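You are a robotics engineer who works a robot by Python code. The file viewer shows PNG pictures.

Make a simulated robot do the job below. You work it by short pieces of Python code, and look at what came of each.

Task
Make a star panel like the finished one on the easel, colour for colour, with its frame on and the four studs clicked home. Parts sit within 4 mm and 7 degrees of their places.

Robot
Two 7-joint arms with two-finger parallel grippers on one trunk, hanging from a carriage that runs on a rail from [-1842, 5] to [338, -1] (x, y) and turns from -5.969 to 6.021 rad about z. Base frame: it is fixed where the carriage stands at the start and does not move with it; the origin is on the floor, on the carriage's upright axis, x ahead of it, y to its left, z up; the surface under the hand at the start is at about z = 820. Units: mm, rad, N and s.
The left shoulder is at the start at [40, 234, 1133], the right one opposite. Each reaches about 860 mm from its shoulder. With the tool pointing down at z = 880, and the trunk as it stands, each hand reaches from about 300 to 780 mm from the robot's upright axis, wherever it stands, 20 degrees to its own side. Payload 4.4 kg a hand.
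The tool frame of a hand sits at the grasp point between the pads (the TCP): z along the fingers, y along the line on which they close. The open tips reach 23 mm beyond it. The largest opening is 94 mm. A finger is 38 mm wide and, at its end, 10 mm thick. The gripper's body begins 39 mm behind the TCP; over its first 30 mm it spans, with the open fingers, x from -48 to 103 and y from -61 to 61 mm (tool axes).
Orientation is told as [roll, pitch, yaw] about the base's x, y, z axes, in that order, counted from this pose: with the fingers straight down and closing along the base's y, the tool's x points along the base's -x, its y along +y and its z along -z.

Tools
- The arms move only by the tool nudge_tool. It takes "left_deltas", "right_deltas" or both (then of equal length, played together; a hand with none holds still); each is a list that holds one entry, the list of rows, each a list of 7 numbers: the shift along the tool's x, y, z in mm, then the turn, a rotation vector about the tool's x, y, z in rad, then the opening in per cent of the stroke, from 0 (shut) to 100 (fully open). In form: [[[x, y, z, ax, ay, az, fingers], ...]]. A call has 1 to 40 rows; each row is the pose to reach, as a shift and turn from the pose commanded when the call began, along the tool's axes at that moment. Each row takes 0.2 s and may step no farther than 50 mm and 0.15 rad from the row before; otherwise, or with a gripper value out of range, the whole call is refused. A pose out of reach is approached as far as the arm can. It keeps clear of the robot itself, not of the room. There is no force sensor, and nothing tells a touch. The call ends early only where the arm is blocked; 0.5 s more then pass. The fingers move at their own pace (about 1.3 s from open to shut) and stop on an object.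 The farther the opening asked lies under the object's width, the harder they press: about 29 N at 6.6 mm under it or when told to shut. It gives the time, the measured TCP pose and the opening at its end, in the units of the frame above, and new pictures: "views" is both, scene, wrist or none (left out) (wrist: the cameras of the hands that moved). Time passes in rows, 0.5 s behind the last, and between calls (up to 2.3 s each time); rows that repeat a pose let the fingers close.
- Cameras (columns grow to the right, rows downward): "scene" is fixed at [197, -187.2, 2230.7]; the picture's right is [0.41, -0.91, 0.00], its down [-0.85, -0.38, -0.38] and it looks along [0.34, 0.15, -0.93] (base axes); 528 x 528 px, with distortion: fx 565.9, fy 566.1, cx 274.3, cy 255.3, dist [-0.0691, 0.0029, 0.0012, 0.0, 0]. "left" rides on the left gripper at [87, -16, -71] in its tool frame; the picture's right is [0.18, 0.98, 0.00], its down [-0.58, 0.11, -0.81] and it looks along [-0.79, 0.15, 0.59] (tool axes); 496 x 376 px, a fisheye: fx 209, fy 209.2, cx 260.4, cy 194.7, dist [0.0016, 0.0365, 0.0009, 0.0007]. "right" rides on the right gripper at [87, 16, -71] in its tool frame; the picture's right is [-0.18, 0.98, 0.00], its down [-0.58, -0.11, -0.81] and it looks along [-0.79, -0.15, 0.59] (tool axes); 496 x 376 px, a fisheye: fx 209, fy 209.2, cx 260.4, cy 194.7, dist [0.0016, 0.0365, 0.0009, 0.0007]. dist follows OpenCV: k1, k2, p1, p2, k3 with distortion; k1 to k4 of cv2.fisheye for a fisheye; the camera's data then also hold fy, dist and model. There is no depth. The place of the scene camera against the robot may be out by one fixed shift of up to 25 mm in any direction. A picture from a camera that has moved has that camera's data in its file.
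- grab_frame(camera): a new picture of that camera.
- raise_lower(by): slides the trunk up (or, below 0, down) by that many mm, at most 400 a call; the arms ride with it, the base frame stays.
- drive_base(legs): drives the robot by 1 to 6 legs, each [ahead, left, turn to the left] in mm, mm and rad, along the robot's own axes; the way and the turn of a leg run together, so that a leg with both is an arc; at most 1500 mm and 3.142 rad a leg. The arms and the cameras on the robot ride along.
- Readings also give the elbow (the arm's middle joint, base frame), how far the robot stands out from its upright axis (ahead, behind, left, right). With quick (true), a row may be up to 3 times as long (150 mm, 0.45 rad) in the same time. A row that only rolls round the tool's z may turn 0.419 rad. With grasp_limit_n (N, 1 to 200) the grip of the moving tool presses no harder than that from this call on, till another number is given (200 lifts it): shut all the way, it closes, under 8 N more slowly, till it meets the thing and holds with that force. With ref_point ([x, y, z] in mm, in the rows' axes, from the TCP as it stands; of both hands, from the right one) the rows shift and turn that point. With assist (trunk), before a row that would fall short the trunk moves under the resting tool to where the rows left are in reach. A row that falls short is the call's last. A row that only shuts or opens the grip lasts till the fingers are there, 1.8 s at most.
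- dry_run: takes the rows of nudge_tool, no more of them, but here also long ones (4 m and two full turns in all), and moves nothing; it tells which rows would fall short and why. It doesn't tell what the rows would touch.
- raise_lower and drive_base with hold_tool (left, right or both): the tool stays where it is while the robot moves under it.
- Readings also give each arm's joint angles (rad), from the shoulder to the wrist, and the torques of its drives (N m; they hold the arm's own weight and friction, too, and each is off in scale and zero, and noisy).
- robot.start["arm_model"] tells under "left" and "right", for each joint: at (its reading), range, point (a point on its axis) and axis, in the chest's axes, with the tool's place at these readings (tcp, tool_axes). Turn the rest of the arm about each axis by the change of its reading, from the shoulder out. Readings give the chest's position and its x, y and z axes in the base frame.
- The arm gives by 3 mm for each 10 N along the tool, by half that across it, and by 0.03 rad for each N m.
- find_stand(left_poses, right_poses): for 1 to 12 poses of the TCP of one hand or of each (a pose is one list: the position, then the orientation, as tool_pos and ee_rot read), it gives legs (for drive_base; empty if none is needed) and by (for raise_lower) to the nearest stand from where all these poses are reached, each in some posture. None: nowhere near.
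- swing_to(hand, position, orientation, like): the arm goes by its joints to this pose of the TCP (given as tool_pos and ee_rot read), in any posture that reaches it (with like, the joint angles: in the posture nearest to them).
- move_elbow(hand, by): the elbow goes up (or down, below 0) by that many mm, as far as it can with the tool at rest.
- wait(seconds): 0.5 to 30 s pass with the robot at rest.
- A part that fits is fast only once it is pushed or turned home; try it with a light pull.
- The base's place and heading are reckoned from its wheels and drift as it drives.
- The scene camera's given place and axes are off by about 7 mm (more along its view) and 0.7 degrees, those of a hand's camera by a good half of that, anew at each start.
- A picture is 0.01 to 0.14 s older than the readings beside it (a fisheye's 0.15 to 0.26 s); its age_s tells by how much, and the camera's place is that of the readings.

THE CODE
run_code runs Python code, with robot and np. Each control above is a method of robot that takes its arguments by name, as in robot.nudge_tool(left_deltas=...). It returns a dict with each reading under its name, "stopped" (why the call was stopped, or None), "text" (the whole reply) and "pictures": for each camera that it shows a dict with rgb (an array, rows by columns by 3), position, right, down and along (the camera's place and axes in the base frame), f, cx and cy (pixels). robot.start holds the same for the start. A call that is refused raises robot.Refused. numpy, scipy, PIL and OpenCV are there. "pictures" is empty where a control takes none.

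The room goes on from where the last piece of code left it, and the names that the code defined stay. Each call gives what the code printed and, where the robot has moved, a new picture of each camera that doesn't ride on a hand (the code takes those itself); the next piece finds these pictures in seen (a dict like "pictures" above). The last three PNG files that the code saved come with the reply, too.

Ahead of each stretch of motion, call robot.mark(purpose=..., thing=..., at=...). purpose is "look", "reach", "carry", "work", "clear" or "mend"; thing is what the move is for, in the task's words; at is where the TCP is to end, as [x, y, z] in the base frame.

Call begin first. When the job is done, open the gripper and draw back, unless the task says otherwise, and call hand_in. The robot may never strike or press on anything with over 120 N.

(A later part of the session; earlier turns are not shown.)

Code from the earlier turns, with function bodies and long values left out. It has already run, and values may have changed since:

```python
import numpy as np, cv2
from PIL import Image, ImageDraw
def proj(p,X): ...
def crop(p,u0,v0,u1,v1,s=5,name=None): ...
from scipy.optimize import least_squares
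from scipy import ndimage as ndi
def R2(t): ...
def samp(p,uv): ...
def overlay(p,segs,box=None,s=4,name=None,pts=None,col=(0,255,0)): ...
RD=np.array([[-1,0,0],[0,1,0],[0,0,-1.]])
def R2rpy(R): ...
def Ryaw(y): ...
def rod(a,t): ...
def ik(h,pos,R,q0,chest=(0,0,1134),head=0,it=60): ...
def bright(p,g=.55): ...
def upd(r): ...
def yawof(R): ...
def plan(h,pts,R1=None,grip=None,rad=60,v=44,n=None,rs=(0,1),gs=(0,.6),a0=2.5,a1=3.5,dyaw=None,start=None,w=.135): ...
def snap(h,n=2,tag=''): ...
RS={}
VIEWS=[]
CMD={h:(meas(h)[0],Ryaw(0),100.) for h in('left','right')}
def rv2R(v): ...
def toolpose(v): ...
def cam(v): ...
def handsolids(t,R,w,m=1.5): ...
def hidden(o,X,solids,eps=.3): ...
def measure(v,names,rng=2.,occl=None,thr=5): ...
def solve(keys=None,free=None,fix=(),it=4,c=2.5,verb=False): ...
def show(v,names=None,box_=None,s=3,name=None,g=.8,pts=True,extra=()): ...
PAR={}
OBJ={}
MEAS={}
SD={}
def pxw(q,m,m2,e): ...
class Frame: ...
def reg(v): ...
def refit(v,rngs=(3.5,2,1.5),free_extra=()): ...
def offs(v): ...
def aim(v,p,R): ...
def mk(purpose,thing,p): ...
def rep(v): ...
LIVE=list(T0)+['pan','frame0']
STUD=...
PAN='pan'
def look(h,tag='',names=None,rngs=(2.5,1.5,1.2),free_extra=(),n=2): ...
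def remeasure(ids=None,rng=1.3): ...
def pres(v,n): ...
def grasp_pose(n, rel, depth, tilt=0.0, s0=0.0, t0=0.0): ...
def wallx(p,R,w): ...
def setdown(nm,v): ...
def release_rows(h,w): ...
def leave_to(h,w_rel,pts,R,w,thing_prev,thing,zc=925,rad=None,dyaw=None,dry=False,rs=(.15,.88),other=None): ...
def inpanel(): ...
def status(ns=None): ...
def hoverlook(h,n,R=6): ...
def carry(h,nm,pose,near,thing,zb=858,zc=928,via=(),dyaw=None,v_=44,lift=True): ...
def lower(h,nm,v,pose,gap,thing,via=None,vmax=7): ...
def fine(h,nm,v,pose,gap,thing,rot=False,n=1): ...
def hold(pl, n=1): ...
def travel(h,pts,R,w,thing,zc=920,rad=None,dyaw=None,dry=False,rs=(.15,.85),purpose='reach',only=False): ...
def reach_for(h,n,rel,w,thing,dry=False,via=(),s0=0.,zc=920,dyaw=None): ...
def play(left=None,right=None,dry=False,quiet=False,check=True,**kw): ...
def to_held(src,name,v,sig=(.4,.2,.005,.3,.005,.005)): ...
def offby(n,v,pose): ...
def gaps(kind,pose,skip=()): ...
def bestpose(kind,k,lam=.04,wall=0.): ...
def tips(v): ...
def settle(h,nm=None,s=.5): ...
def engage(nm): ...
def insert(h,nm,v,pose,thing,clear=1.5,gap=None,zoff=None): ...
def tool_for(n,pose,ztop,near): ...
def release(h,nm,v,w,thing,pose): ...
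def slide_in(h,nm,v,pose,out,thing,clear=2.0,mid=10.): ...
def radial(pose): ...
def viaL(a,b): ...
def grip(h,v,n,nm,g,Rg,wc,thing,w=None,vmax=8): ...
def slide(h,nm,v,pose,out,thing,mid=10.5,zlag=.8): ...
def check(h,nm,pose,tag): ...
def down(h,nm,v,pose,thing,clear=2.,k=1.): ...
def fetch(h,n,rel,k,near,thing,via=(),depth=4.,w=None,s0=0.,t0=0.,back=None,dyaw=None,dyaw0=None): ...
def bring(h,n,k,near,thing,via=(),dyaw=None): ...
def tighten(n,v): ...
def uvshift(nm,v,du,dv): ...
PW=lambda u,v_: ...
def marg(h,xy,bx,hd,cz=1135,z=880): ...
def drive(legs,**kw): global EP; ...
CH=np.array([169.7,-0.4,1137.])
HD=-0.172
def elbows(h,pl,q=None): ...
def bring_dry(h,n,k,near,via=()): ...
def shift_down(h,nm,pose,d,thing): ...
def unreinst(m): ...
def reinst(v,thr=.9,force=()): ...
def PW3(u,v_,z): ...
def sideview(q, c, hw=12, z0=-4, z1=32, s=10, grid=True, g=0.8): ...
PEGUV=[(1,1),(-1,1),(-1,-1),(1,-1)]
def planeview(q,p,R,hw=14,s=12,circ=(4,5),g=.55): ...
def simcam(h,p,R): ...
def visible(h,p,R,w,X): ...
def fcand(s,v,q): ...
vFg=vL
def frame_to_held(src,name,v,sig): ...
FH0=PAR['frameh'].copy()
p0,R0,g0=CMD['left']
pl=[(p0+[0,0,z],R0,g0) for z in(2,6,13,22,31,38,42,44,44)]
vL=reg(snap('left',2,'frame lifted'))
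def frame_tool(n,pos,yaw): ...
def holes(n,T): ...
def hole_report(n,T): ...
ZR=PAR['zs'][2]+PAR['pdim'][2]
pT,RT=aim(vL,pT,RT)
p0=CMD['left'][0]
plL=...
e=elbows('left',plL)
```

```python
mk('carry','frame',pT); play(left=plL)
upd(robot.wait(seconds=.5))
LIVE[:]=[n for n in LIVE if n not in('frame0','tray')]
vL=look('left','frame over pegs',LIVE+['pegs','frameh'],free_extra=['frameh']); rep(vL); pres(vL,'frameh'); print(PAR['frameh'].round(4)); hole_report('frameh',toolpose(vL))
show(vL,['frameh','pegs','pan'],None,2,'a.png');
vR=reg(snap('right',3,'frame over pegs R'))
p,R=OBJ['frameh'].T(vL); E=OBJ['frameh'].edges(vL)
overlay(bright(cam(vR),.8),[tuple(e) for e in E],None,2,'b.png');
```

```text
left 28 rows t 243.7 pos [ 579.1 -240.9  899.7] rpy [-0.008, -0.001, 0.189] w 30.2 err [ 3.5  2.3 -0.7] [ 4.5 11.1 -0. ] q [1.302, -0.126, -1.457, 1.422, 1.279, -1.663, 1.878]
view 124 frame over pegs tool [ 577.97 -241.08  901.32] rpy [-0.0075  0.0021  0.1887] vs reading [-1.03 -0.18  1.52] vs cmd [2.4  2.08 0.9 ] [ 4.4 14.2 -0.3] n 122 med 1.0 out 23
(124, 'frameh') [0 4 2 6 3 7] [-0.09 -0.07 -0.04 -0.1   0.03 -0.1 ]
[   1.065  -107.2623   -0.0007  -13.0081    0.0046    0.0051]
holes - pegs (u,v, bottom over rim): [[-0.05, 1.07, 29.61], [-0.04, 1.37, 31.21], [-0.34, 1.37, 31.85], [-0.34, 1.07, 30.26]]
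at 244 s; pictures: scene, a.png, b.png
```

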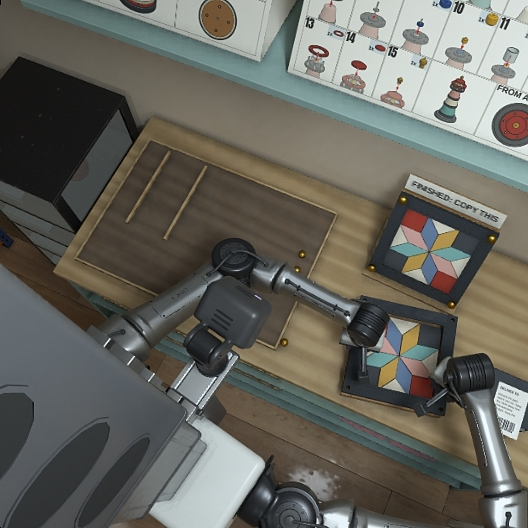

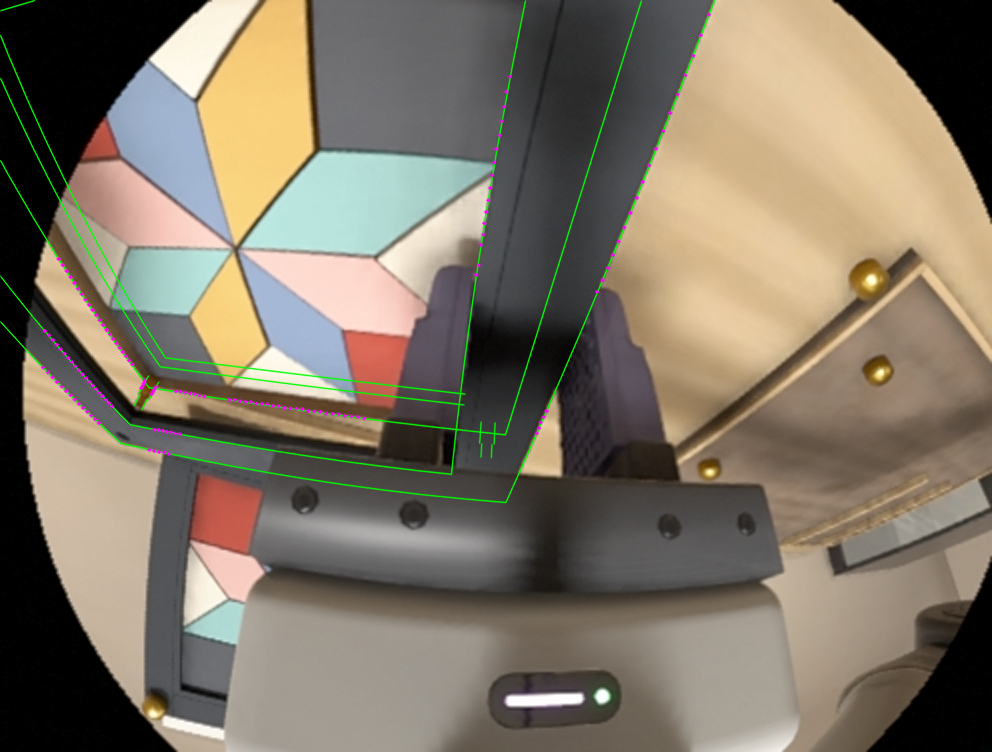

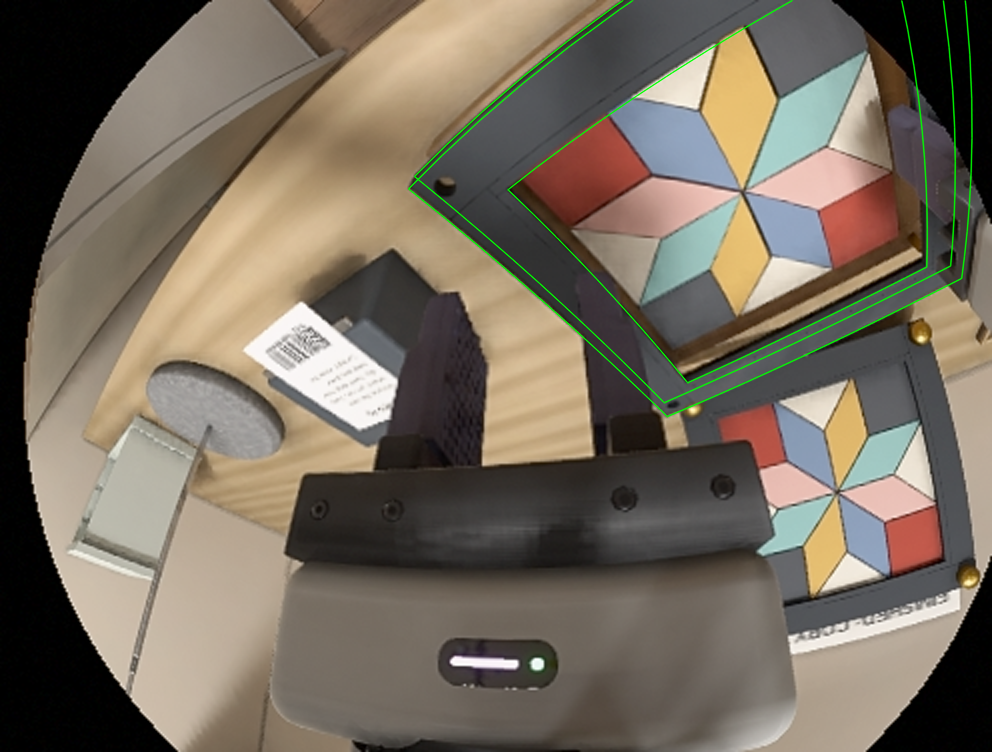

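```python
open('lib27.py','w').write('''
def static_frame(name,src,v,sig=(1.5,1.5,.006,1.5,.008,.008)):
    p,R=OBJ[src].T(v); ax=np.cross([0,0,1],R[:,2]); s_=np.linalg.norm(ax); rv=ax/max(s_,1e-12)*np.arcsin(s_); Z=rv2R(rv).T@R
    Frame(name,[p[0],p[1],np.arctan2(Z[1,0],Z[0,0]),p[2],rv[0],rv[1]],sig)
NS=[0]
def both_look(tag,src='frameh',scene=True):
    NS[0]+=1; nm='frameS%d'%NS[0]
    a=look('left',tag+' L',LIVE+['pegs',src],free_extra=[src]); static_frame(nm,src,a)
    MEAS.pop((a['id'],src),None); a['names']=[nm if n==src else n for n in a['names']]
    b=reg(snap('right',3,tag+' R')); b['names']=LIVE+['pegs',nm]; vs=[a,b]
    for r in(2.5,1.5,1.2):
        for v in vs: measure(v,v['names'],r)
        solve([k for k in MEAS if k[0] in(a['id'],b['id'])],free=['v%d'%a['id'],'w%d'%a['id'],'v%d'%b['id'],nm],it=2,c=r*1.5)
    for v in vs: rep(v); pres(v,nm)
    print(nm,PAR[nm].round(4),SD[nm].round(4)); d=hole_report(nm,None)
    return a,b,nm,d
def holeviews(vs,nm,name='c.png'):
    ims=[]; P=PAR['peg'][0]
    for v in vs:
        p,R=OBJ[nm].T(v); ims.append(np.hstack([planeview(cam(v),p+R@[P*a,P*b,0],R,hw=13,s=10,circ=(5,)) for a,b in PEGUV]))
    Image.fromarray(np.vstack(ims)).save(name)
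'''); exec(open('lib27.py').read())
VIEWS.pop()
a,b,nm,d=both_look('over pegs')
show(b,[nm,'pan','pegs'],None,2,'b.png'); holeviews([a,b],nm)
for n in a['names']:
    if (a['id'],n) in MEAS: pres(a,n)
```

```text
view 125 over pegs L tool [ 577.97 -241.06  901.29] rpy [-0.0079  0.0022  0.1889] vs reading [-1.03 -0.16  1.49] vs cmd [2.4  2.1  0.87] [ 4.  14.3 -0.2] n 122 med 1.06 out 24
(125, 'frameS1') [0 4 2 6 3 7] [-0.02 -0.02 -0.02 -0.04  0.02 -0.02]
view 126 over pegs R tool [ 541.71 -453.41  984.09] rpy [ 0.0027  0.0013 -0.3488] vs reading [0.51 0.39 0.09] vs cmd [ 1.71  1.59 -0.91] [3.  0.3 0.2] n 126 med 1.06 out 14
(126, 'frameS1') [9 5 2 3 7] [-0.52  0.05 -0.01  0.07 -0.36]
frameS1 [ 598.4775 -346.5377    0.1877  889.0519   -0.0002    0.0015] [0.1193 0.0899 0.0012 0.1223 0.0012 0.0011]
holes - pegs (u,v, bottom over rim): [[-0.62, 0.99, 30.51], [-0.62, 1.36, 30.85], [-0.99, 1.36, 30.83], [-0.99, 0.99, 30.49]]
(125, 'pan') [2 3] [-0.16 -0.26]
(125, "yel1p''''") [0 1 2 3] [-0.28 -0.01 -0.3  -0.08]
(125, 'yel2p') [0 1 2 3] [-0.18 -0.42  0.71  0.47]
(125, "pink2p''") [0 1 2 3] [-0.58 -0.37  0.01  0.1 ]
(125, "pink1p'''") [0 1 2 3] [-0.23 -0.56 -0.46  0.1 ]
(125, "blue1p'") [0 1 2 3] [-0.23  0.51 -0.03  0.11]
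(125, "blue2p''''") [0 1 2] [-0.19  0.11 -0.13]
(125, "teal2p'") [0 1 2 3] [-0.18 -0.06  0.22  0.2 ]
(125, "teal1p'") [0 1 2 3] [-0.56 -0.09  0.11 -0.02]
(125, 'tr2p') [0 2] [-0.45  0.01]
(125, 'tr3p') [0 1 2] [-0.61  0.08 -0.11]
(125, 'tr4p') [0 1 2] [-0.07  0.12  0.19]
(125, "red1p'") [1 2] [-0.04  0.91]
(125, 'grey1p') [2 3] [ 0.28 -0.25]
(125, 'tr1p') [0 2] [ 0.07 -0.68]
(125, 'grey2p') [0 1 2 3] [0.03 0.1  0.   0.3 ]
(125, 'pegs') [12 13] [0.13 0.17]
(125, 'frameS1') [0 4 2 6 3 7] [-0.02 -0.02 -0.02 -0.04  0.02 -0.02]
(125, 'Fleft') [2 4] [ 0.37 -0.09]
at 244 s; pictures: b.png, c.png
```

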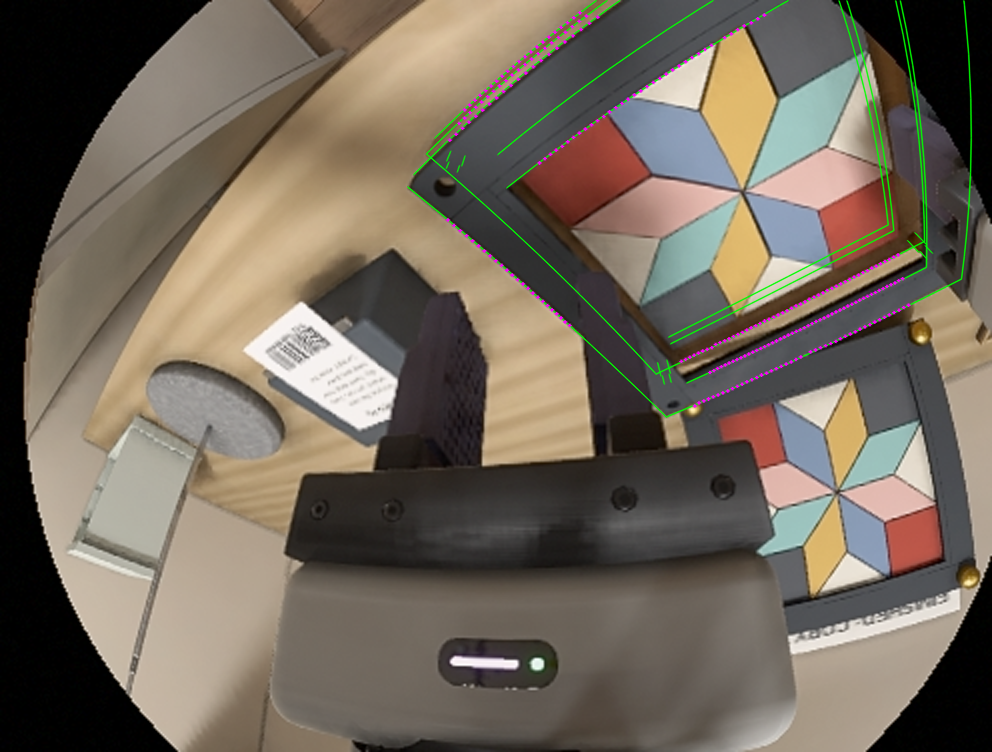

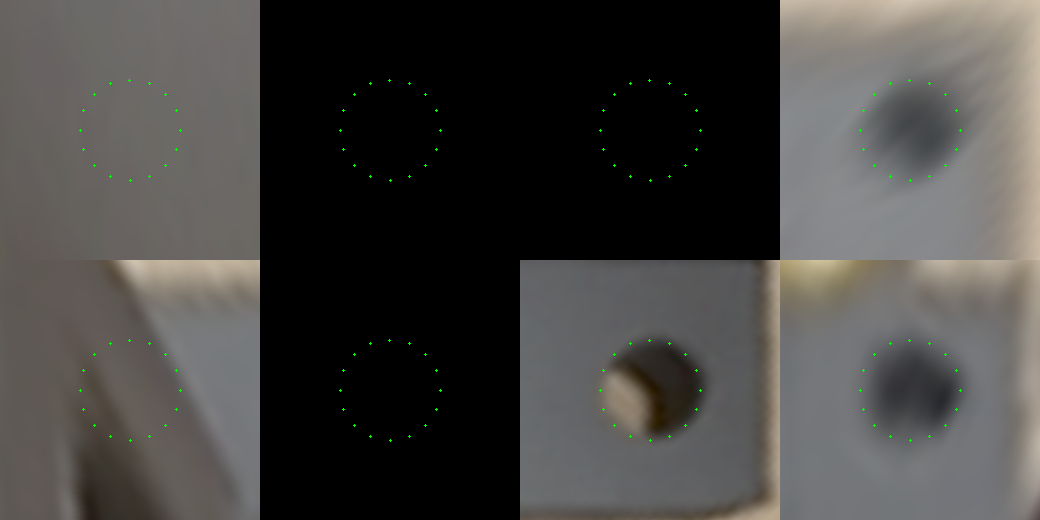

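```python
def frame_move(nm,d,zb,kxy=1.,rot=True,bias=(0,0),rows=(.05,.25,.5,.75,.92,1.,1.),purpose='carry',level=False):
    x,y,t,z,ax,ay=PAR[nm]; p0,R0,g=CMD['left']; c=np.array([x,y,z])
    dxy=R2(PAR[PAN][2])@(-d[:,:2].mean(0)*kxy+bias); da=(PAR[PAN][2]-t) if rot else 0.
    Rr=rod([0,0,1],da)@(rv2R([-ax,-ay,0]) if level else np.eye(3)); p1=c+Rr@(p0-c)+np.r_[dxy,zb-d[:,2].mean()]; R1=Rr@R0
    print('move',(p1-p0).round(2),'turn',round(da,4))
    pl=[(p0+(p1-p0)*[1,1,f],R1,g) for f in rows]
    mk(purpose,'frame',p1); play(left=pl)
frame_move(nm,d,18.5,bias=(0,.25))
a,b,nm,d=both_look('on pins')
show(b,[nm,'pan','pegs'],None,2,'b.png',pts=False); holeviews([a,b],nm)
```

```text
move [  0.79  -0.8  -12.17] turn 0.0017
left 7 rows t 246.0 pos [ 579.7 -241.4  888.7] rpy [-0.008, -0.001, 0.189] w 30.2 err [3.3 2.6 0.4] [ 4.5 11.1 -1.7] q [1.293, -0.126, -1.484, 1.41, 1.274, -1.634, 1.873]
view 127 on pins L tool [ 578.5  -241.12  889.24] rpy [-0.0078  0.0019  0.1885] vs reading [-1.2   0.28  0.54] vs cmd [2.14 2.84 0.99] [ 4.1 14.  -2.2] n 116 med 1.12 out 22
(127, 'frameS2') [0 4 2 6 3 7] [ 0.01 -0.08 -0.01 -0.02  0.14 -0.03]
view 128 on pins R tool [ 541.65 -453.28  983.79] rpy [ 0.0025  0.002  -0.3484] vs reading [ 0.45  0.62 -0.21] vs cmd [ 1.65  1.72 -1.21] [3.1 1.  0.6] n 120 med 0.99 out 15
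(128, 'frameS2') [9 5 2 3 7] [-0.54  0.05 -0.05  0.03 -0.3 ]
frameS2 [ 599.0196 -346.5107    0.1882  876.9583   -0.0013    0.0018] [0.1243 0.0906 0.0013 0.1257 0.0013 0.0012]
holes - pegs (u,v, bottom over rim): [[-0.14, 0.96, 18.25], [-0.14, 1.22, 18.7], [-0.4, 1.22, 18.9], [-0.4, 0.96, 18.45]]
at 246 s; pictures: scene, b.png, c.png
```

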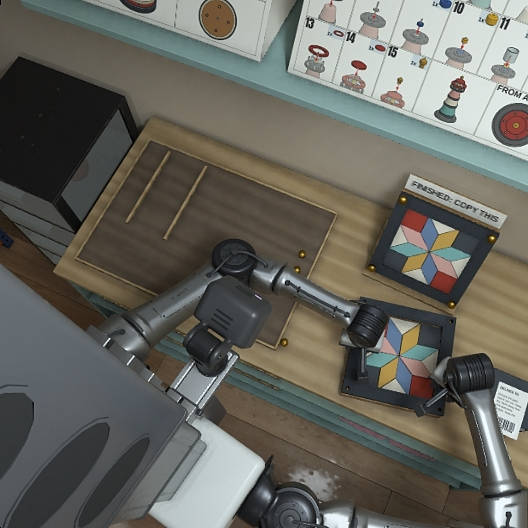

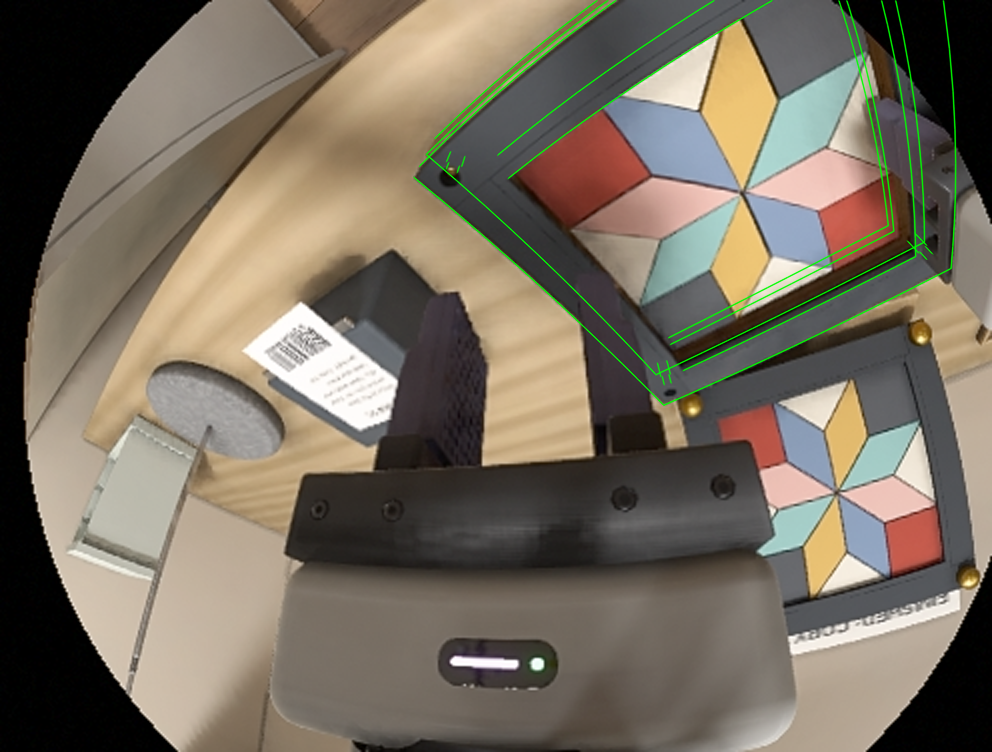

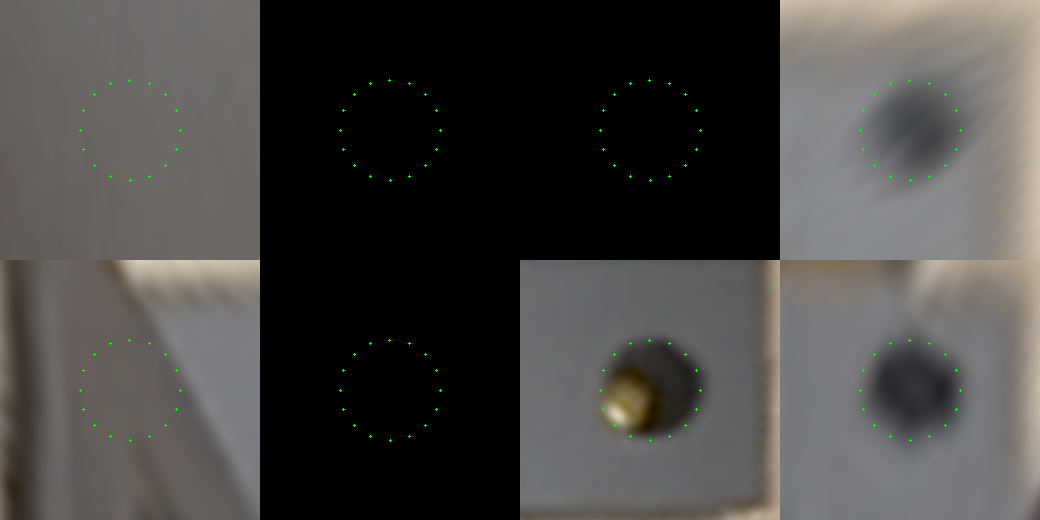

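```python
frame_move(nm,d,6.8,bias=(0,.1),rows=(.0,.12,.32,.55,.78,.94,1.,1.))
a,b,nm,d=both_look('low')
show(b,[nm,'pan','pegs'],None,2,'b.png',pts=False); holeviews([a,b],nm); print('tips over tiles',tips(a))
```

```text
move [  0.33  -0.95 -11.77] turn 0.0012
left 8 rows t 247.6 pos [ 578.8 -241.7  875. ] rpy [-0.008, -0.001, 0.189] w 30.2 err [ 2.1  3.2 -1.5] [ 4.5 11.1 -2.9] q [1.278, -0.129, -1.496, 1.396, 1.258, -1.62, 1.866]
view 129 low L tool [ 578.48 -242.04  878.16] rpy [-0.0079  0.0018  0.1888] vs reading [-0.32 -0.34  3.16] vs cmd [1.79 2.86 1.69] [ 4.1 13.9 -3.1] n 102 med 1.22 out 21
(129, 'frameS3') [0 4 2 6 3 7] [-0.04  0.04 -0.05 -0.14 -0.03 -0.01]
view 130 low R tool [ 541.28 -453.45  984.36] rpy [ 0.0027  0.0002 -0.3494] vs reading [0.08 0.25 0.36] vs cmd [ 1.28  1.55 -0.64] [ 2.6 -0.7 -0.3] n 108 med 1.11 out 15
(130, 'frameS3') [9 5 2 3 7] [-0.6   0.08  0.05  0.11 -0.06]
frameS3 [ 598.8566 -347.5762    0.1887  866.0378   -0.0001    0.0025] [0.1301 0.0926 0.0013 0.1236 0.0014 0.0012]
holes - pegs (u,v, bottom over rim): [[-0.56, 0.02, 7.42], [-0.56, 0.16, 7.96], [-0.71, 0.16, 7.89], [-0.71, 0.02, 7.35]]
tips over tiles 1.784901258685995
at 248 s; pictures: scene, b.png, c.png
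```

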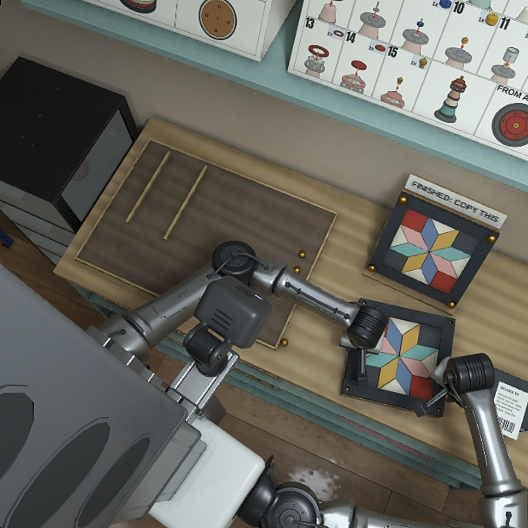

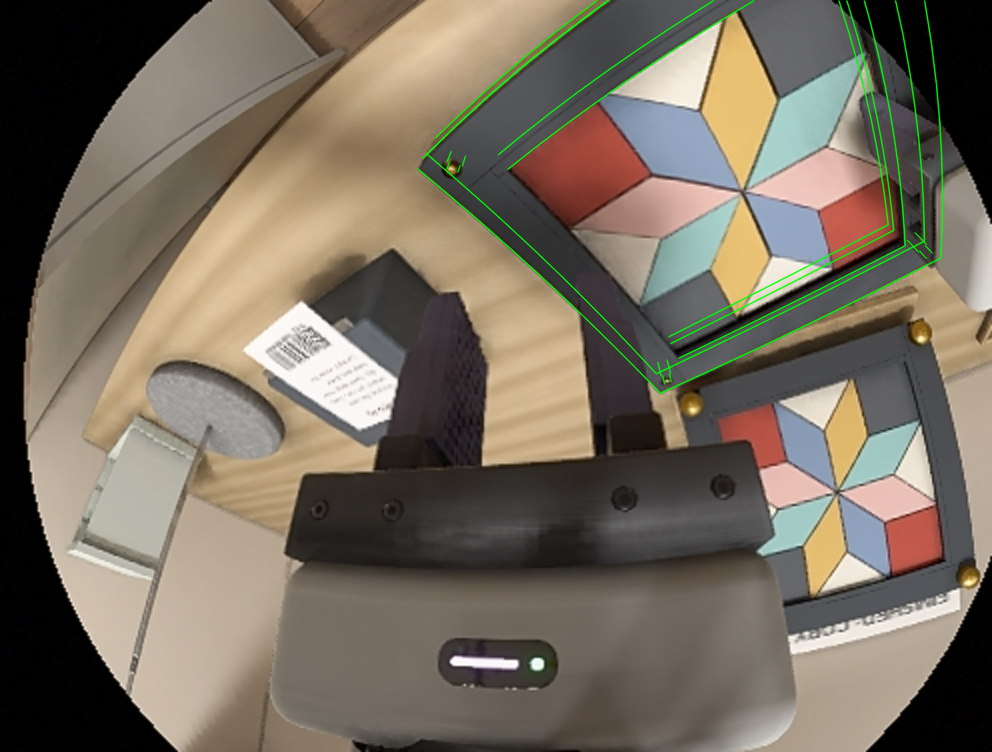

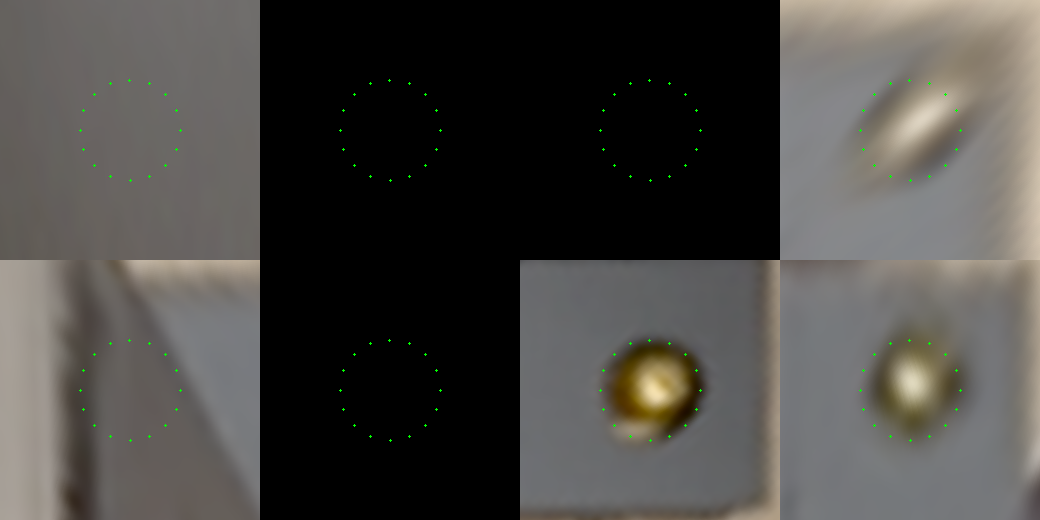

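```python
mk('clear','frame',CMD['left'][0]); play(left=release_rows('left',44))
Frame('frameP',[*PAR[PAN][:2],PAR[PAN][2],ZR+PAR['fdim'][2],0,0],(1.5,1.5,.008,4,.03,.03))
def both_static(tag,nm,hands=('left','right')):
    vs=[]
    for hh in hands:
        x=reg(snap(hh,3,tag+' '+hh)); x['names']=LIVE+['pegs',nm]+['F'+hh]; vs.append(x)
    for r in(3,2,1.5,1.2):
        for x in vs: measure(x,x['names'],r)
        solve([k for k in MEAS if k[0] in [x['id'] for x in vs]],free=['v%d'%x['id'] for x in vs]+['w%d'%x['id'] for x in vs]+[nm],it=2,c=r*1.5)
    for x in vs: rep(x); pres(x,nm)
    print(nm,PAR[nm].round(4),SD[nm].round(4)); hole_report(nm,None); return vs
OBJ['pegs'].toponly=1
a,b=both_static('released frame','frameP')
show(a,['frameP','pegs'],None,2,'a.png',pts=False); show(b,['frameP','pegs'],None,2,'b.png',pts=False);
```

```text
left 1 rows t 248.4 pos [ 578.8 -241.8  875. ] rpy [-0.007, -0.001, 0.189] w 44.5 err [ 2.1  3.1 -1.5] [ 5.5 11.3 -2.9] q [1.278, -0.129, -1.496, 1.395, 1.258, -1.62, 1.866]
view 131 released frame left tool [ 579.33 -242.74  877.57] rpy [-0.0059 -0.0013  0.1876] vs reading [ 0.53 -0.94  2.57] vs cmd [2.64 2.16 1.09] [ 6.6 11.2 -4.3] n 88 med 0.98 out 19
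(131, 'frameP') [0 4 2 6 3 7] [-0.06  0.03 -0.08 -0.23  0.01  0.1 ]
view 132 released frame right tool [ 541.26 -453.48  984.51] rpy [ 0.0029 -0.0004 -0.3496] vs reading [-0.04  0.42  0.51] vs cmd [ 1.26  1.52 -0.49] [ 2.6 -1.3 -0.5] n 116 med 1.1 out 16
(132, 'frameP') [4 9 5 2 3 7] [-0.48 -0.45  0.09  0.17  0.11 -0.04]
frameP [ 599.5267 -348.1076    0.1881  859.5769    0.0013    0.0038] [0.1327 0.0839 0.0011 0.1514 0.0014 0.0014]
holes - pegs (u,v, bottom over rim): [[0.04, -0.67, 1.02], [0.05, -0.4, 1.8], [-0.23, -0.4, 1.36], [-0.23, -0.67, 0.59]]
at 248 s; pictures: scene, a.png, b.png
```

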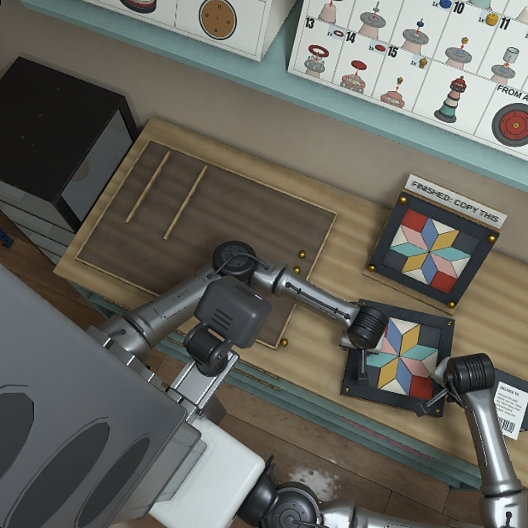

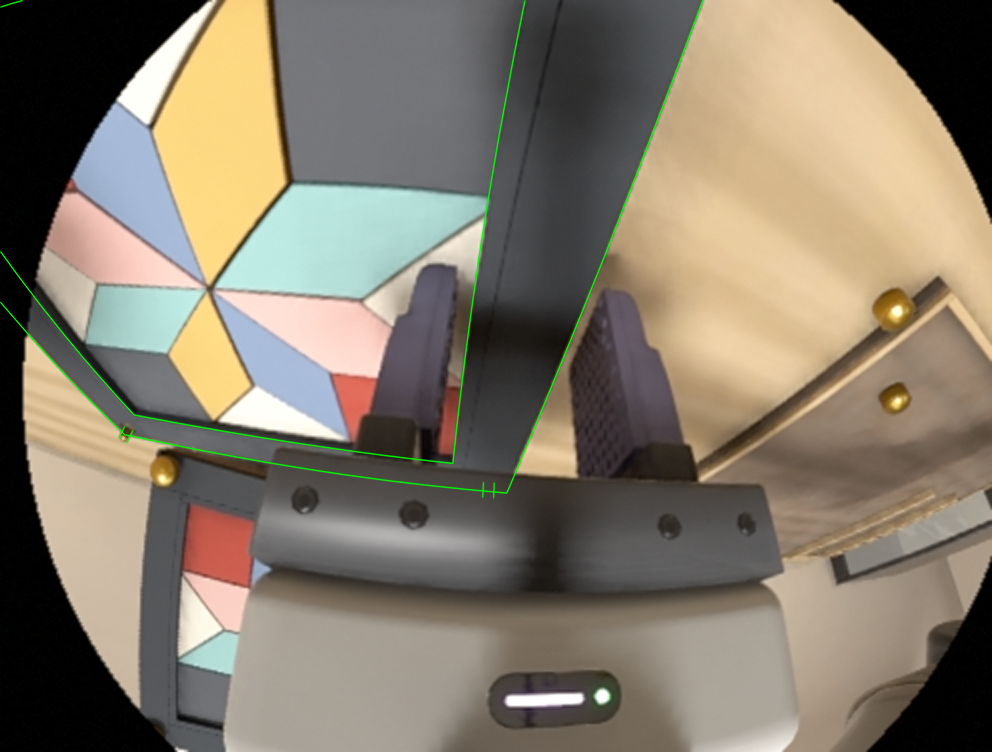

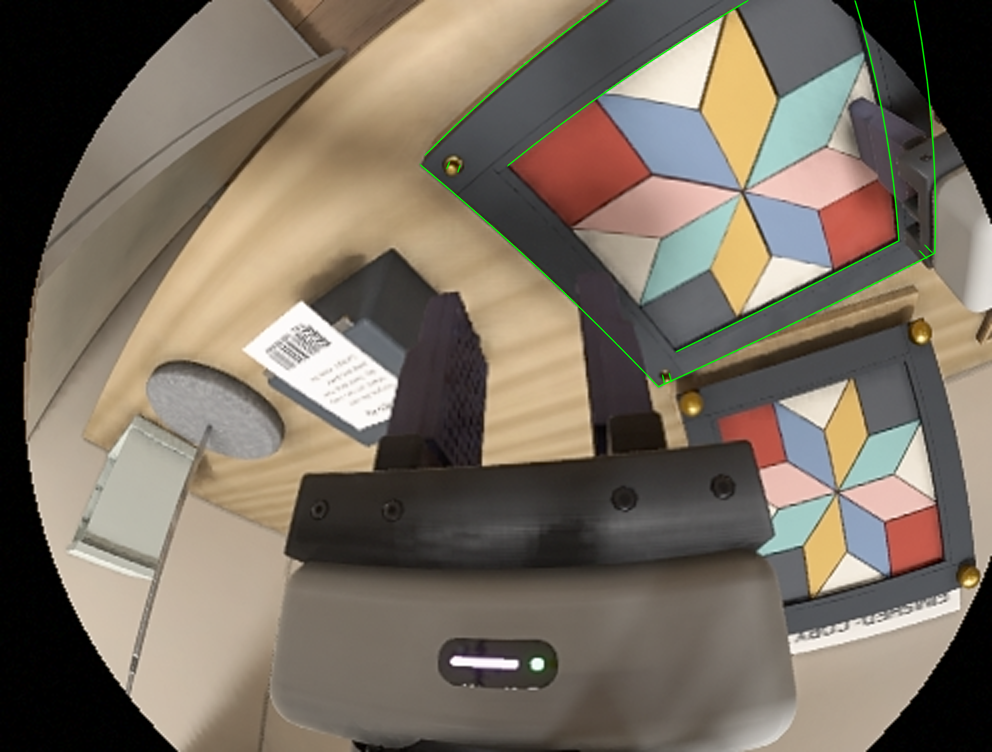

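```python
LIVE.append('frameP')
SZ={'s0':PAR['zs'][0],'s1':PAR['zs'][1],'s2':PAR['zs'][1],'s3':PAR['zs'][1]}
C={}
for n,s in STUD.items():
    L=[]
    for vv in VIEWS:
        if vv['hand']=='scene' or 'names' not in vv or vv['id']<60: continue
        q=cam(vv); sol=handsolids(*toolpose(vv),vv['w'])+[x for m in vv['names'] if type(OBJ[m]).__name__=='Held' for x in OBJ[m].solids(vv)]
        X=np.array([np.r_[s[:2],SZ[n]+z] for z in(0,10,20)]); u=proj(q,X)
        if (u[:,0]<14).any() or (u[:,0]>482).any() or (u[:,1]<14).any() or (u[:,1]>362).any() or np.hypot(u[:,0]-q['cx'],u[:,1]-q['cy']).max()>230 or hidden(q['position'],X,sol).any(): continue
        d=X[1]-q['position']; L.append((round(np.linalg.norm(d)),vv['id'],round(np.degrees(np.arcsin(-d[2]/np.linalg.norm(d)))),round(np.degrees(np.arctan2(d[1],d[0])))))
    L.sort(); C[n]=L; print(n,L[:14])
rows=[]
for n in STUD:
    ids=[]; 
    for d,i,el,az in C[n]:
        if all(abs(az-a2)>8 or abs(el-e2)>6 for _,e2,a2 in ids): ids.append((i,el,az))
    ids=ids[:5]; ims=[sideview(cam(VIEWS[i]),np.r_[STUD[n][:2],SZ[n]],hw=18,z0=-10,z1=28,s=7) for i,_,_ in ids]; print(n,ids)
    rows.append(np.hstack(ims+[ims[0]*0]*(5-len(ims))))
Image.fromarray(np.vstack(rows)).save('a.png')
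```

```text
s0 [(131, 81, 45, -168), (146, 80, 50, -168), (233, 129, 30, 83), (233, 131, 30, 83), (238, 127, 33, 83), (245, 124, 35, 83), (245, 125, 35, 83), (262, 66, 27, 86), (262, 67, 27, 86), (263, 65, 28, 86), (265, 64, 30, 86)]
s1 [(202, 104, 35, -84), (300, 129, 21, 77), (300, 131, 21, 77), (303, 127, 23, 77), (308, 124, 25, 77), (308, 125, 25, 77), (329, 66, 20, 80), (329, 67, 19, 80), (330, 65, 20, 80), (331, 64, 22, 79)]
s2 [(134, 86, 50, 180), (272, 92, 46, 8), (343, 97, 16, -48), (343, 98, 16, -48), (344, 94, 17, -48), (344, 95, 17, -48), (475, 72, 13, 68), (475, 73, 13, 68), (476, 71, 14, 68), (481, 70, 15, 68)]
s3 [(297, 105, 19, -40), (305, 104, 22, -41), (307, 92, 40, 7), (331, 113, 17, -55), (373, 94, 16, -42), (373, 95, 16, -42)]
s0 [(81, 45, -168), (129, 30, 83)]
s1 [(104, 35, -84), (129, 21, 77)]
s2 [(86, 50, 180), (92, 46, 8), (97, 16, -48), (72, 13, 68)]
s3 [(105, 19, -40), (92, 40, 7), (113, 17, -55)]
at 248 s; pictures: a.png
```

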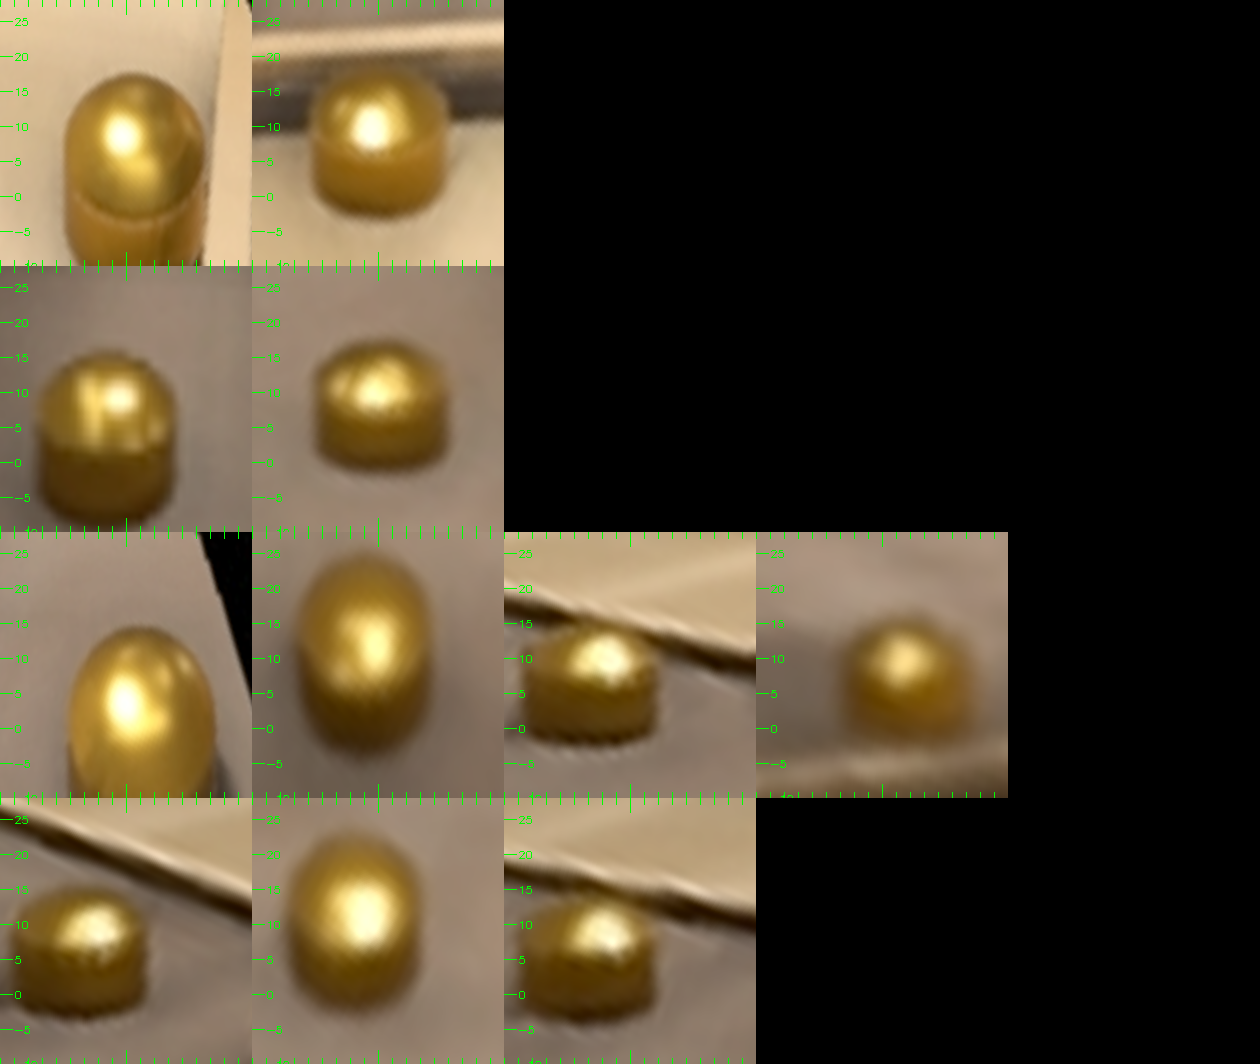

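```python
open('lib28.py','w').write('''
_an=np.linspace(0,2*np.pi,96,endpoint=False); _ph=np.linspace(0,np.pi/2,14)
def stud_pts(dim):
    r,h1,H=dim[:3]; k=dim[3] if len(dim)>3 else 0.
    # dome: between an ellipse (k=0) and a spherical cap (k=1)
    d=H-h1; Rs=(r*r+d*d)/(2*d); a0=np.arcsin(min(r/Rs,1)); a=a0*(1-_ph/(np.pi/2))
    pr=np.r_[r,(1-k)*r*np.cos(_ph)+k*Rs*np.sin(a)]; pz=np.r_[0,(1-k)*(h1+d*np.sin(_ph))+k*(H-Rs+Rs*np.cos(a))]
    return np.stack([pr[:,None]*np.cos(_an),pr[:,None]*np.sin(_an),pz[:,None]+0*_an],-1).reshape(-1,3)
def contour(q,X,n=56):
    u=proj(q,X); hi=cv2.convexHull(u.astype(np.float32),returnPoints=False).ravel(); P=u[hi]; Q=np.roll(P,-1,0); L=np.linalg.norm(Q-P,axis=1); s=np.r_[0,np.cumsum(L)]
    t=(np.arange(n)+.5)/n*s[-1]; j=np.searchsorted(s,t)-1; f=(t-s[j])/L[j]; U=P[j]+(Q-P)[j]*f[:,None]; T=(Q-P)[j]/L[j,None]; N=np.c_[T[:,1],-T[:,0]]
    N*=np.sign(((U-U.mean(0))*N).sum(1))[:,None]
    return U,N,hi[j],np.roll(hi,-1)[j],f
def cedges(q,X,rng,sol=(),thr=6,n=56,sel=None):
    U,N,i0,i1,f=contour(q,X,n); X3=X[i0]*(1-f[:,None])+X[i1]*f[:,None]; T=np.c_[-N[:,1],N[:,0]]
    ok=(U[:,0]>5)&(U[:,0]<490)&(U[:,1]>5)&(U[:,1]<370)&(np.hypot(U[:,0]-q['cx'],U[:,1]-q['cy'])<240)
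    if len(sol): ok&=~hidden(q['position'],X3,sol)
    if sel is not None: ok&=sel(X3)
    s=np.arange(-rng-2.5,rng+2.51,.25); pr=sum(samp(q,U[:,None]+N[:,None]*s[None,:,None]+T[:,None]*k) for k in(-.7,0,.7))/3
    G=ndi.gaussian_filter1d(pr,1.8,axis=1,order=1)*4; g=np.linalg.norm(G,axis=2)
    # gold inside: the blue share must rise on the way out
    ch=pr[...,2]/(pr.sum(2)+10); gc=ndi.gaussian_filter1d(ch,2.,axis=1,order=1)*4
    w=np.exp(-.5*(s/rng)**2)*(abs(s)<=rng); out=[]
    for i in np.where(ok)[0]:
        gi=g[i]; pk=np.where((gi[1:-1]>gi[:-2])&(gi[1:-1]>=gi[2:]))[0]+1
        if not len(pk): continue
        sc=np.sqrt(gi[pk])*w[pk]*(gi[pk]>thr)*np.clip(gc[i,pk],0,.06)
        if sc.max()<=0: continue
        j=pk[np.argmax(sc)]; o=.5*(gi[j-1]-gi[j+1])/(gi[j-1]-2*gi[j]+gi[j+1]); out.append((i,s[j]+o*.25))
    if not out: return None
    i=np.array([a for a,b in out]); d=np.array([b for a,b in out])
    return dict(q=q,i0=i0[i],i1=i1[i],f=f[i][:,None],P=U[i]+N[i]*d[:,None],N=N[i])
def cres(M,X): return ((proj(M['q'],X[M['i0']]*(1-M['f'])+X[M['i1']]*M['f'])-M['P'])*M['N']).sum(1)
def vsol(vv,m=1.): return handsolids(*toolpose(vv),vv['w'],m)+[x for k in vv.get('names',[]) if type(OBJ[k]).__name__ in('Held','Tile','Frame') for x in OBJ[k].solids(vv)]
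def cshow(q,X,M=None,s=10,half=28,g=.8,extra=()):
    U=contour(q,X,120)[0]; c=U.mean(0).round().astype(int); u0,v0=max(c[0]-half,0),max(c[1]-half,0); im=np.zeros((2*half*s,2*half*s,3),np.uint8)
    cr=crop(bright(q,g),u0,v0,u0+2*half,v0+2*half,s); im[:cr.shape[0],:cr.shape[1]]=cr; F=lambda uv:((uv-[u0,v0]+.5)*s-.5)
    for Y in (X,)+tuple(extra): cv2.polylines(im,[(F(contour(q,Y,120)[0])*16).astype(np.int32)],True,(0,255,0),1,cv2.LINE_AA,4)
    if M is not None:
        for p in F(M['P']): cv2.circle(im,(int(p[0]),int(p[1])),2,(255,0,255),-1)
    return im
'''); exec(open('lib28.py').read())
SV={'s0':[81,80,129,124,66,92],'s1':[104,129,124,66],'s2':[86,92,97,104,72],'s3':[105,92,104,113,94]}
SP={'s0':[519,-73],'s1':[555,-2],'s2':[709,-22],'s3':[755,-19.5]}; dim=np.array([10,9,15,.5]); names=list(SV)
x=np.r_[np.ravel([SP[n] for n in names]),dim]
for rng in(4,3,2,1.5,1.2):
    X0=stud_pts(x[8:]); Ms=[(j,i,cedges(cam(VIEWS[i]),X0+np.r_[x[2*j:2*j+2],SZ[n]],rng,vsol(VIEWS[i]))) for j,n in enumerate(names) for i in SV[n]]; Ms=[m for m in Ms if m[2] is not None]
    def f(x):
        X0=stud_pts(x[8:]); return np.concatenate([cres(M,X0+np.r_[x[2*j:2*j+2],SZ[names[j]]]) for j,i,M in Ms]+[(x[8:]-dim)*[.5,.5,.3,2]])
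    r=least_squares(f,x,loss='soft_l1',f_scale=.3); x=r.x; print(x.round(2),np.median(abs(r.fun)).round(2))
SDIM=x[8:].copy(); X0=stud_pts(SDIM)
for j,n in enumerate(names): STUD[n]=np.r_[x[2*j:2*j+2],SZ[n]]
ims=[cshow(M['q'],X0+STUD[names[j]],M,s=4,half=30) for j,i,M in Ms]; ims+=[ims[0]*0]*(-len(ims)%5)
Image.fromarray(np.vstack([np.hstack(ims[k:k+5]) for k in range(0,len(ims),5)])).save('a.png'); print([(j,i) for j,i,M in Ms])
```

```text
[520.6  -72.52 559.04   1.59 710.95 -23.73 757.78 -18.63   9.7    9.33  15.3    0.73] 0.32
[520.65 -72.54 559.25   1.45 711.19 -24.06 757.62 -18.56   9.8    9.57  15.6    0.93] 0.32
[520.6  -72.59 559.27   1.49 711.21 -24.07 757.61 -18.55   9.8    9.68  15.46   0.97] 0.31
[520.62 -72.62 559.28   1.48 711.21 -24.07 757.62 -18.54   9.81   9.63  15.39   0.91] 0.3
[520.69 -72.66 559.27   1.51 711.2  -24.03 757.65 -18.54   9.83   9.61  15.26   0.84] 0.27
[(0, 81), (0, 80), (0, 129), (0, 124), (0, 66), (0, 92), (1, 104), (1, 129), (1, 124), (1, 66), (2, 86), (2, 92), (2, 97), (2, 104), (2, 72), (3, 105), (3, 92), (3, 104), (3, 113), (3, 94)]
at 248 s; pictures: a.png
```

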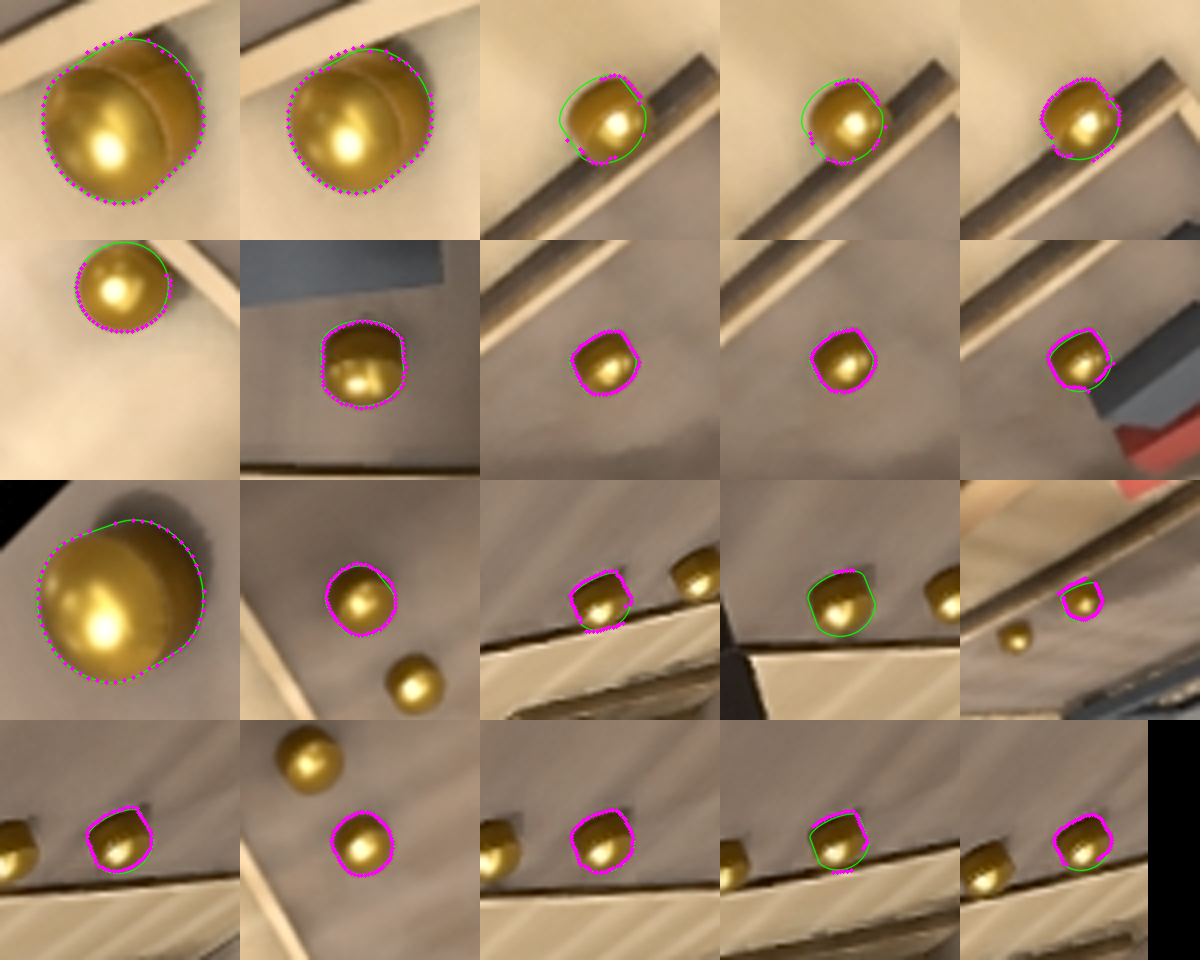

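```python
PG=[OBJ['pegs'].pos(k) for k in range(4)]
for h_,targets in(('left',[('s0',np.r_[520.7,-83,846]),('peg1',PG[1]+[0,0,42]),('s1',STUD['s1']+[0,0,26]),('s2',STUD['s2']+[0,0,26]),('s3',STUD['s3']+[0,0,26]),('peg0',PG[0]+[0,0,42])]),('right',[('s1',STUD['s1']+[0,0,26]),('s2',STUD['s2']+[0,0,26]),('s3',STUD['s3']+[0,0,26]),('peg2',PG[2]+[0,0,42]),('peg3',PG[3]+[0,0,42])])):
    for nme,p in targets:
        out=[]
        for yaw in(-120,-90,-60,-30,0):
            q,e=ik(h_,p,Ryaw(np.radians(yaw)),RS[h_+'_joint angles'],CH,HD); out.append((yaw,round(e,3),round(q[6],2)))
        print(h_,nme,p.round(),out,q.round(2))
print(RS['chest position'],RS['right_tool_pos'],RS['right_elbow'])
```

```text
left s0 [521. -83. 846.] [(-120, 0.0, np.float64(-0.13)), (-90, 0.0, np.float64(0.38)), (-60, 0.0, np.float64(0.89)), (-30, 0.0, np.float64(1.4)), (0, 0.0, np.float64(1.91))] [ 1.2   0.27 -1.58  2.01  1.2  -1.62  1.91]
left peg1 [ 470. -260.  887.] [(-120, 0.0, np.float64(-0.1)), (-90, 0.0, np.float64(0.42)), (-60, 0.0, np.float64(0.93)), (-30, 0.0, np.float64(1.45)), (0, 0.0, np.float64(1.96))] [ 1.25 -0.23 -1.54  1.58  1.26 -1.67  1.96]
left s1 [559.   2. 854.] [(-120, 0.0, np.float64(-0.29)), (-90, 0.0, np.float64(0.23)), (-60, 0.0, np.float64(0.74)), (-30, 0.0, np.float64(1.25)), (0, 0.0, np.float64(1.76))] [ 1.21  0.52 -1.55  2.12  1.22 -1.6   1.76]
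left s2 [711. -24. 854.] [(-120, 0.0, np.float64(-0.73)), (-90, 0.0, np.float64(-0.21)), (-60, 0.0, np.float64(0.3)), (-30, 0.0, np.float64(0.82)), (0, 0.0, np.float64(1.34))] [ 1.28  0.41 -1.49  1.58  1.3  -1.53  1.34]
left s3 [758. -19. 854.] [(-120, 0.0, np.float64(-0.88)), (-90, 0.0, np.float64(-0.36)), (-60, 0.0, np.float64(0.16)), (-30, 0.0, np.float64(0.68)), (0, 0.0, np.float64(1.19))] [ 1.3   0.38 -1.48  1.4   1.32 -1.52  1.19]
left peg0 [ 687. -218.  887.] [(-120, 0.0, np.float64(-0.71)), (-90, 0.0, np.float64(-0.19)), (-60, 0.0, np.float64(0.33)), (-30, 0.0, np.float64(0.85)), (0, 0.0, np.float64(1.37))] [ 1.34 -0.1  -1.48  1.11  1.32 -1.57  1.37]
right s1 [559.   2. 854.] [(-120, 0.0, np.float64(0.52)), (-90, 0.0, np.float64(0.0)), (-60, 0.0, np.float64(-0.52)), (-30, 0.0, np.float64(-1.04)), (0, 0.0, np.float64(-1.56))] [ 1.45  0.12 -1.79  1.85 -1.76  1.38 -1.56]
right s2 [711. -24. 854.] [(-120, 0.0, np.float64(0.04)), (-90, 0.0, np.float64(-0.48)), (-60, 0.0, np.float64(-1.0)), (-30, 0.0, np.float64(-1.52)), (0, 0.0, np.float64(-2.05))] [ 1.45  0.06 -1.75  1.3  -1.64  1.36 -2.05]
right s3 [758. -19. 854.] [(-120, 0.0, np.float64(-0.12)), (-90, 0.0, np.float64(-0.65)), (-60, 0.0, np.float64(-1.17)), (-30, 0.0, np.float64(-1.69)), (0, 0.0, np.float64(-2.22))] [ 1.44 -0.05 -1.74  1.04 -1.6   1.37 -2.22]
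right peg2 [ 512. -477.  887.] [(-120, 0.0, np.float64(-0.52)), (-90, 0.0, np.float64(-1.04)), (-60, 0.0, np.float64(-1.56)), (-30, 0.0, np.float64(-2.09)), (0, 0.0, np.float64(-2.61))] [ 1.53  1.34 -1.79  2.02 -1.69  1.35 -2.61]
right peg3 [ 729. -435.  887.] [(-120, 0.0, np.float64(-0.69)), (-90, 0.0, np.float64(-1.21)), (-60, 0.0, np.float64(-1.74)), (-30, 0.0, np.float64(-2.26)), (0, 0.0, np.float64(-2.78))] [ 1.52  0.75 -1.74  1.28 -1.55  1.36 -2.78]
[170.9, -0.2, 1132.4] [541.3, -453.9, 984.0] [252.1, -604.8, 1146.8]
at 248 s; pictures: none, as the robot has not moved
```

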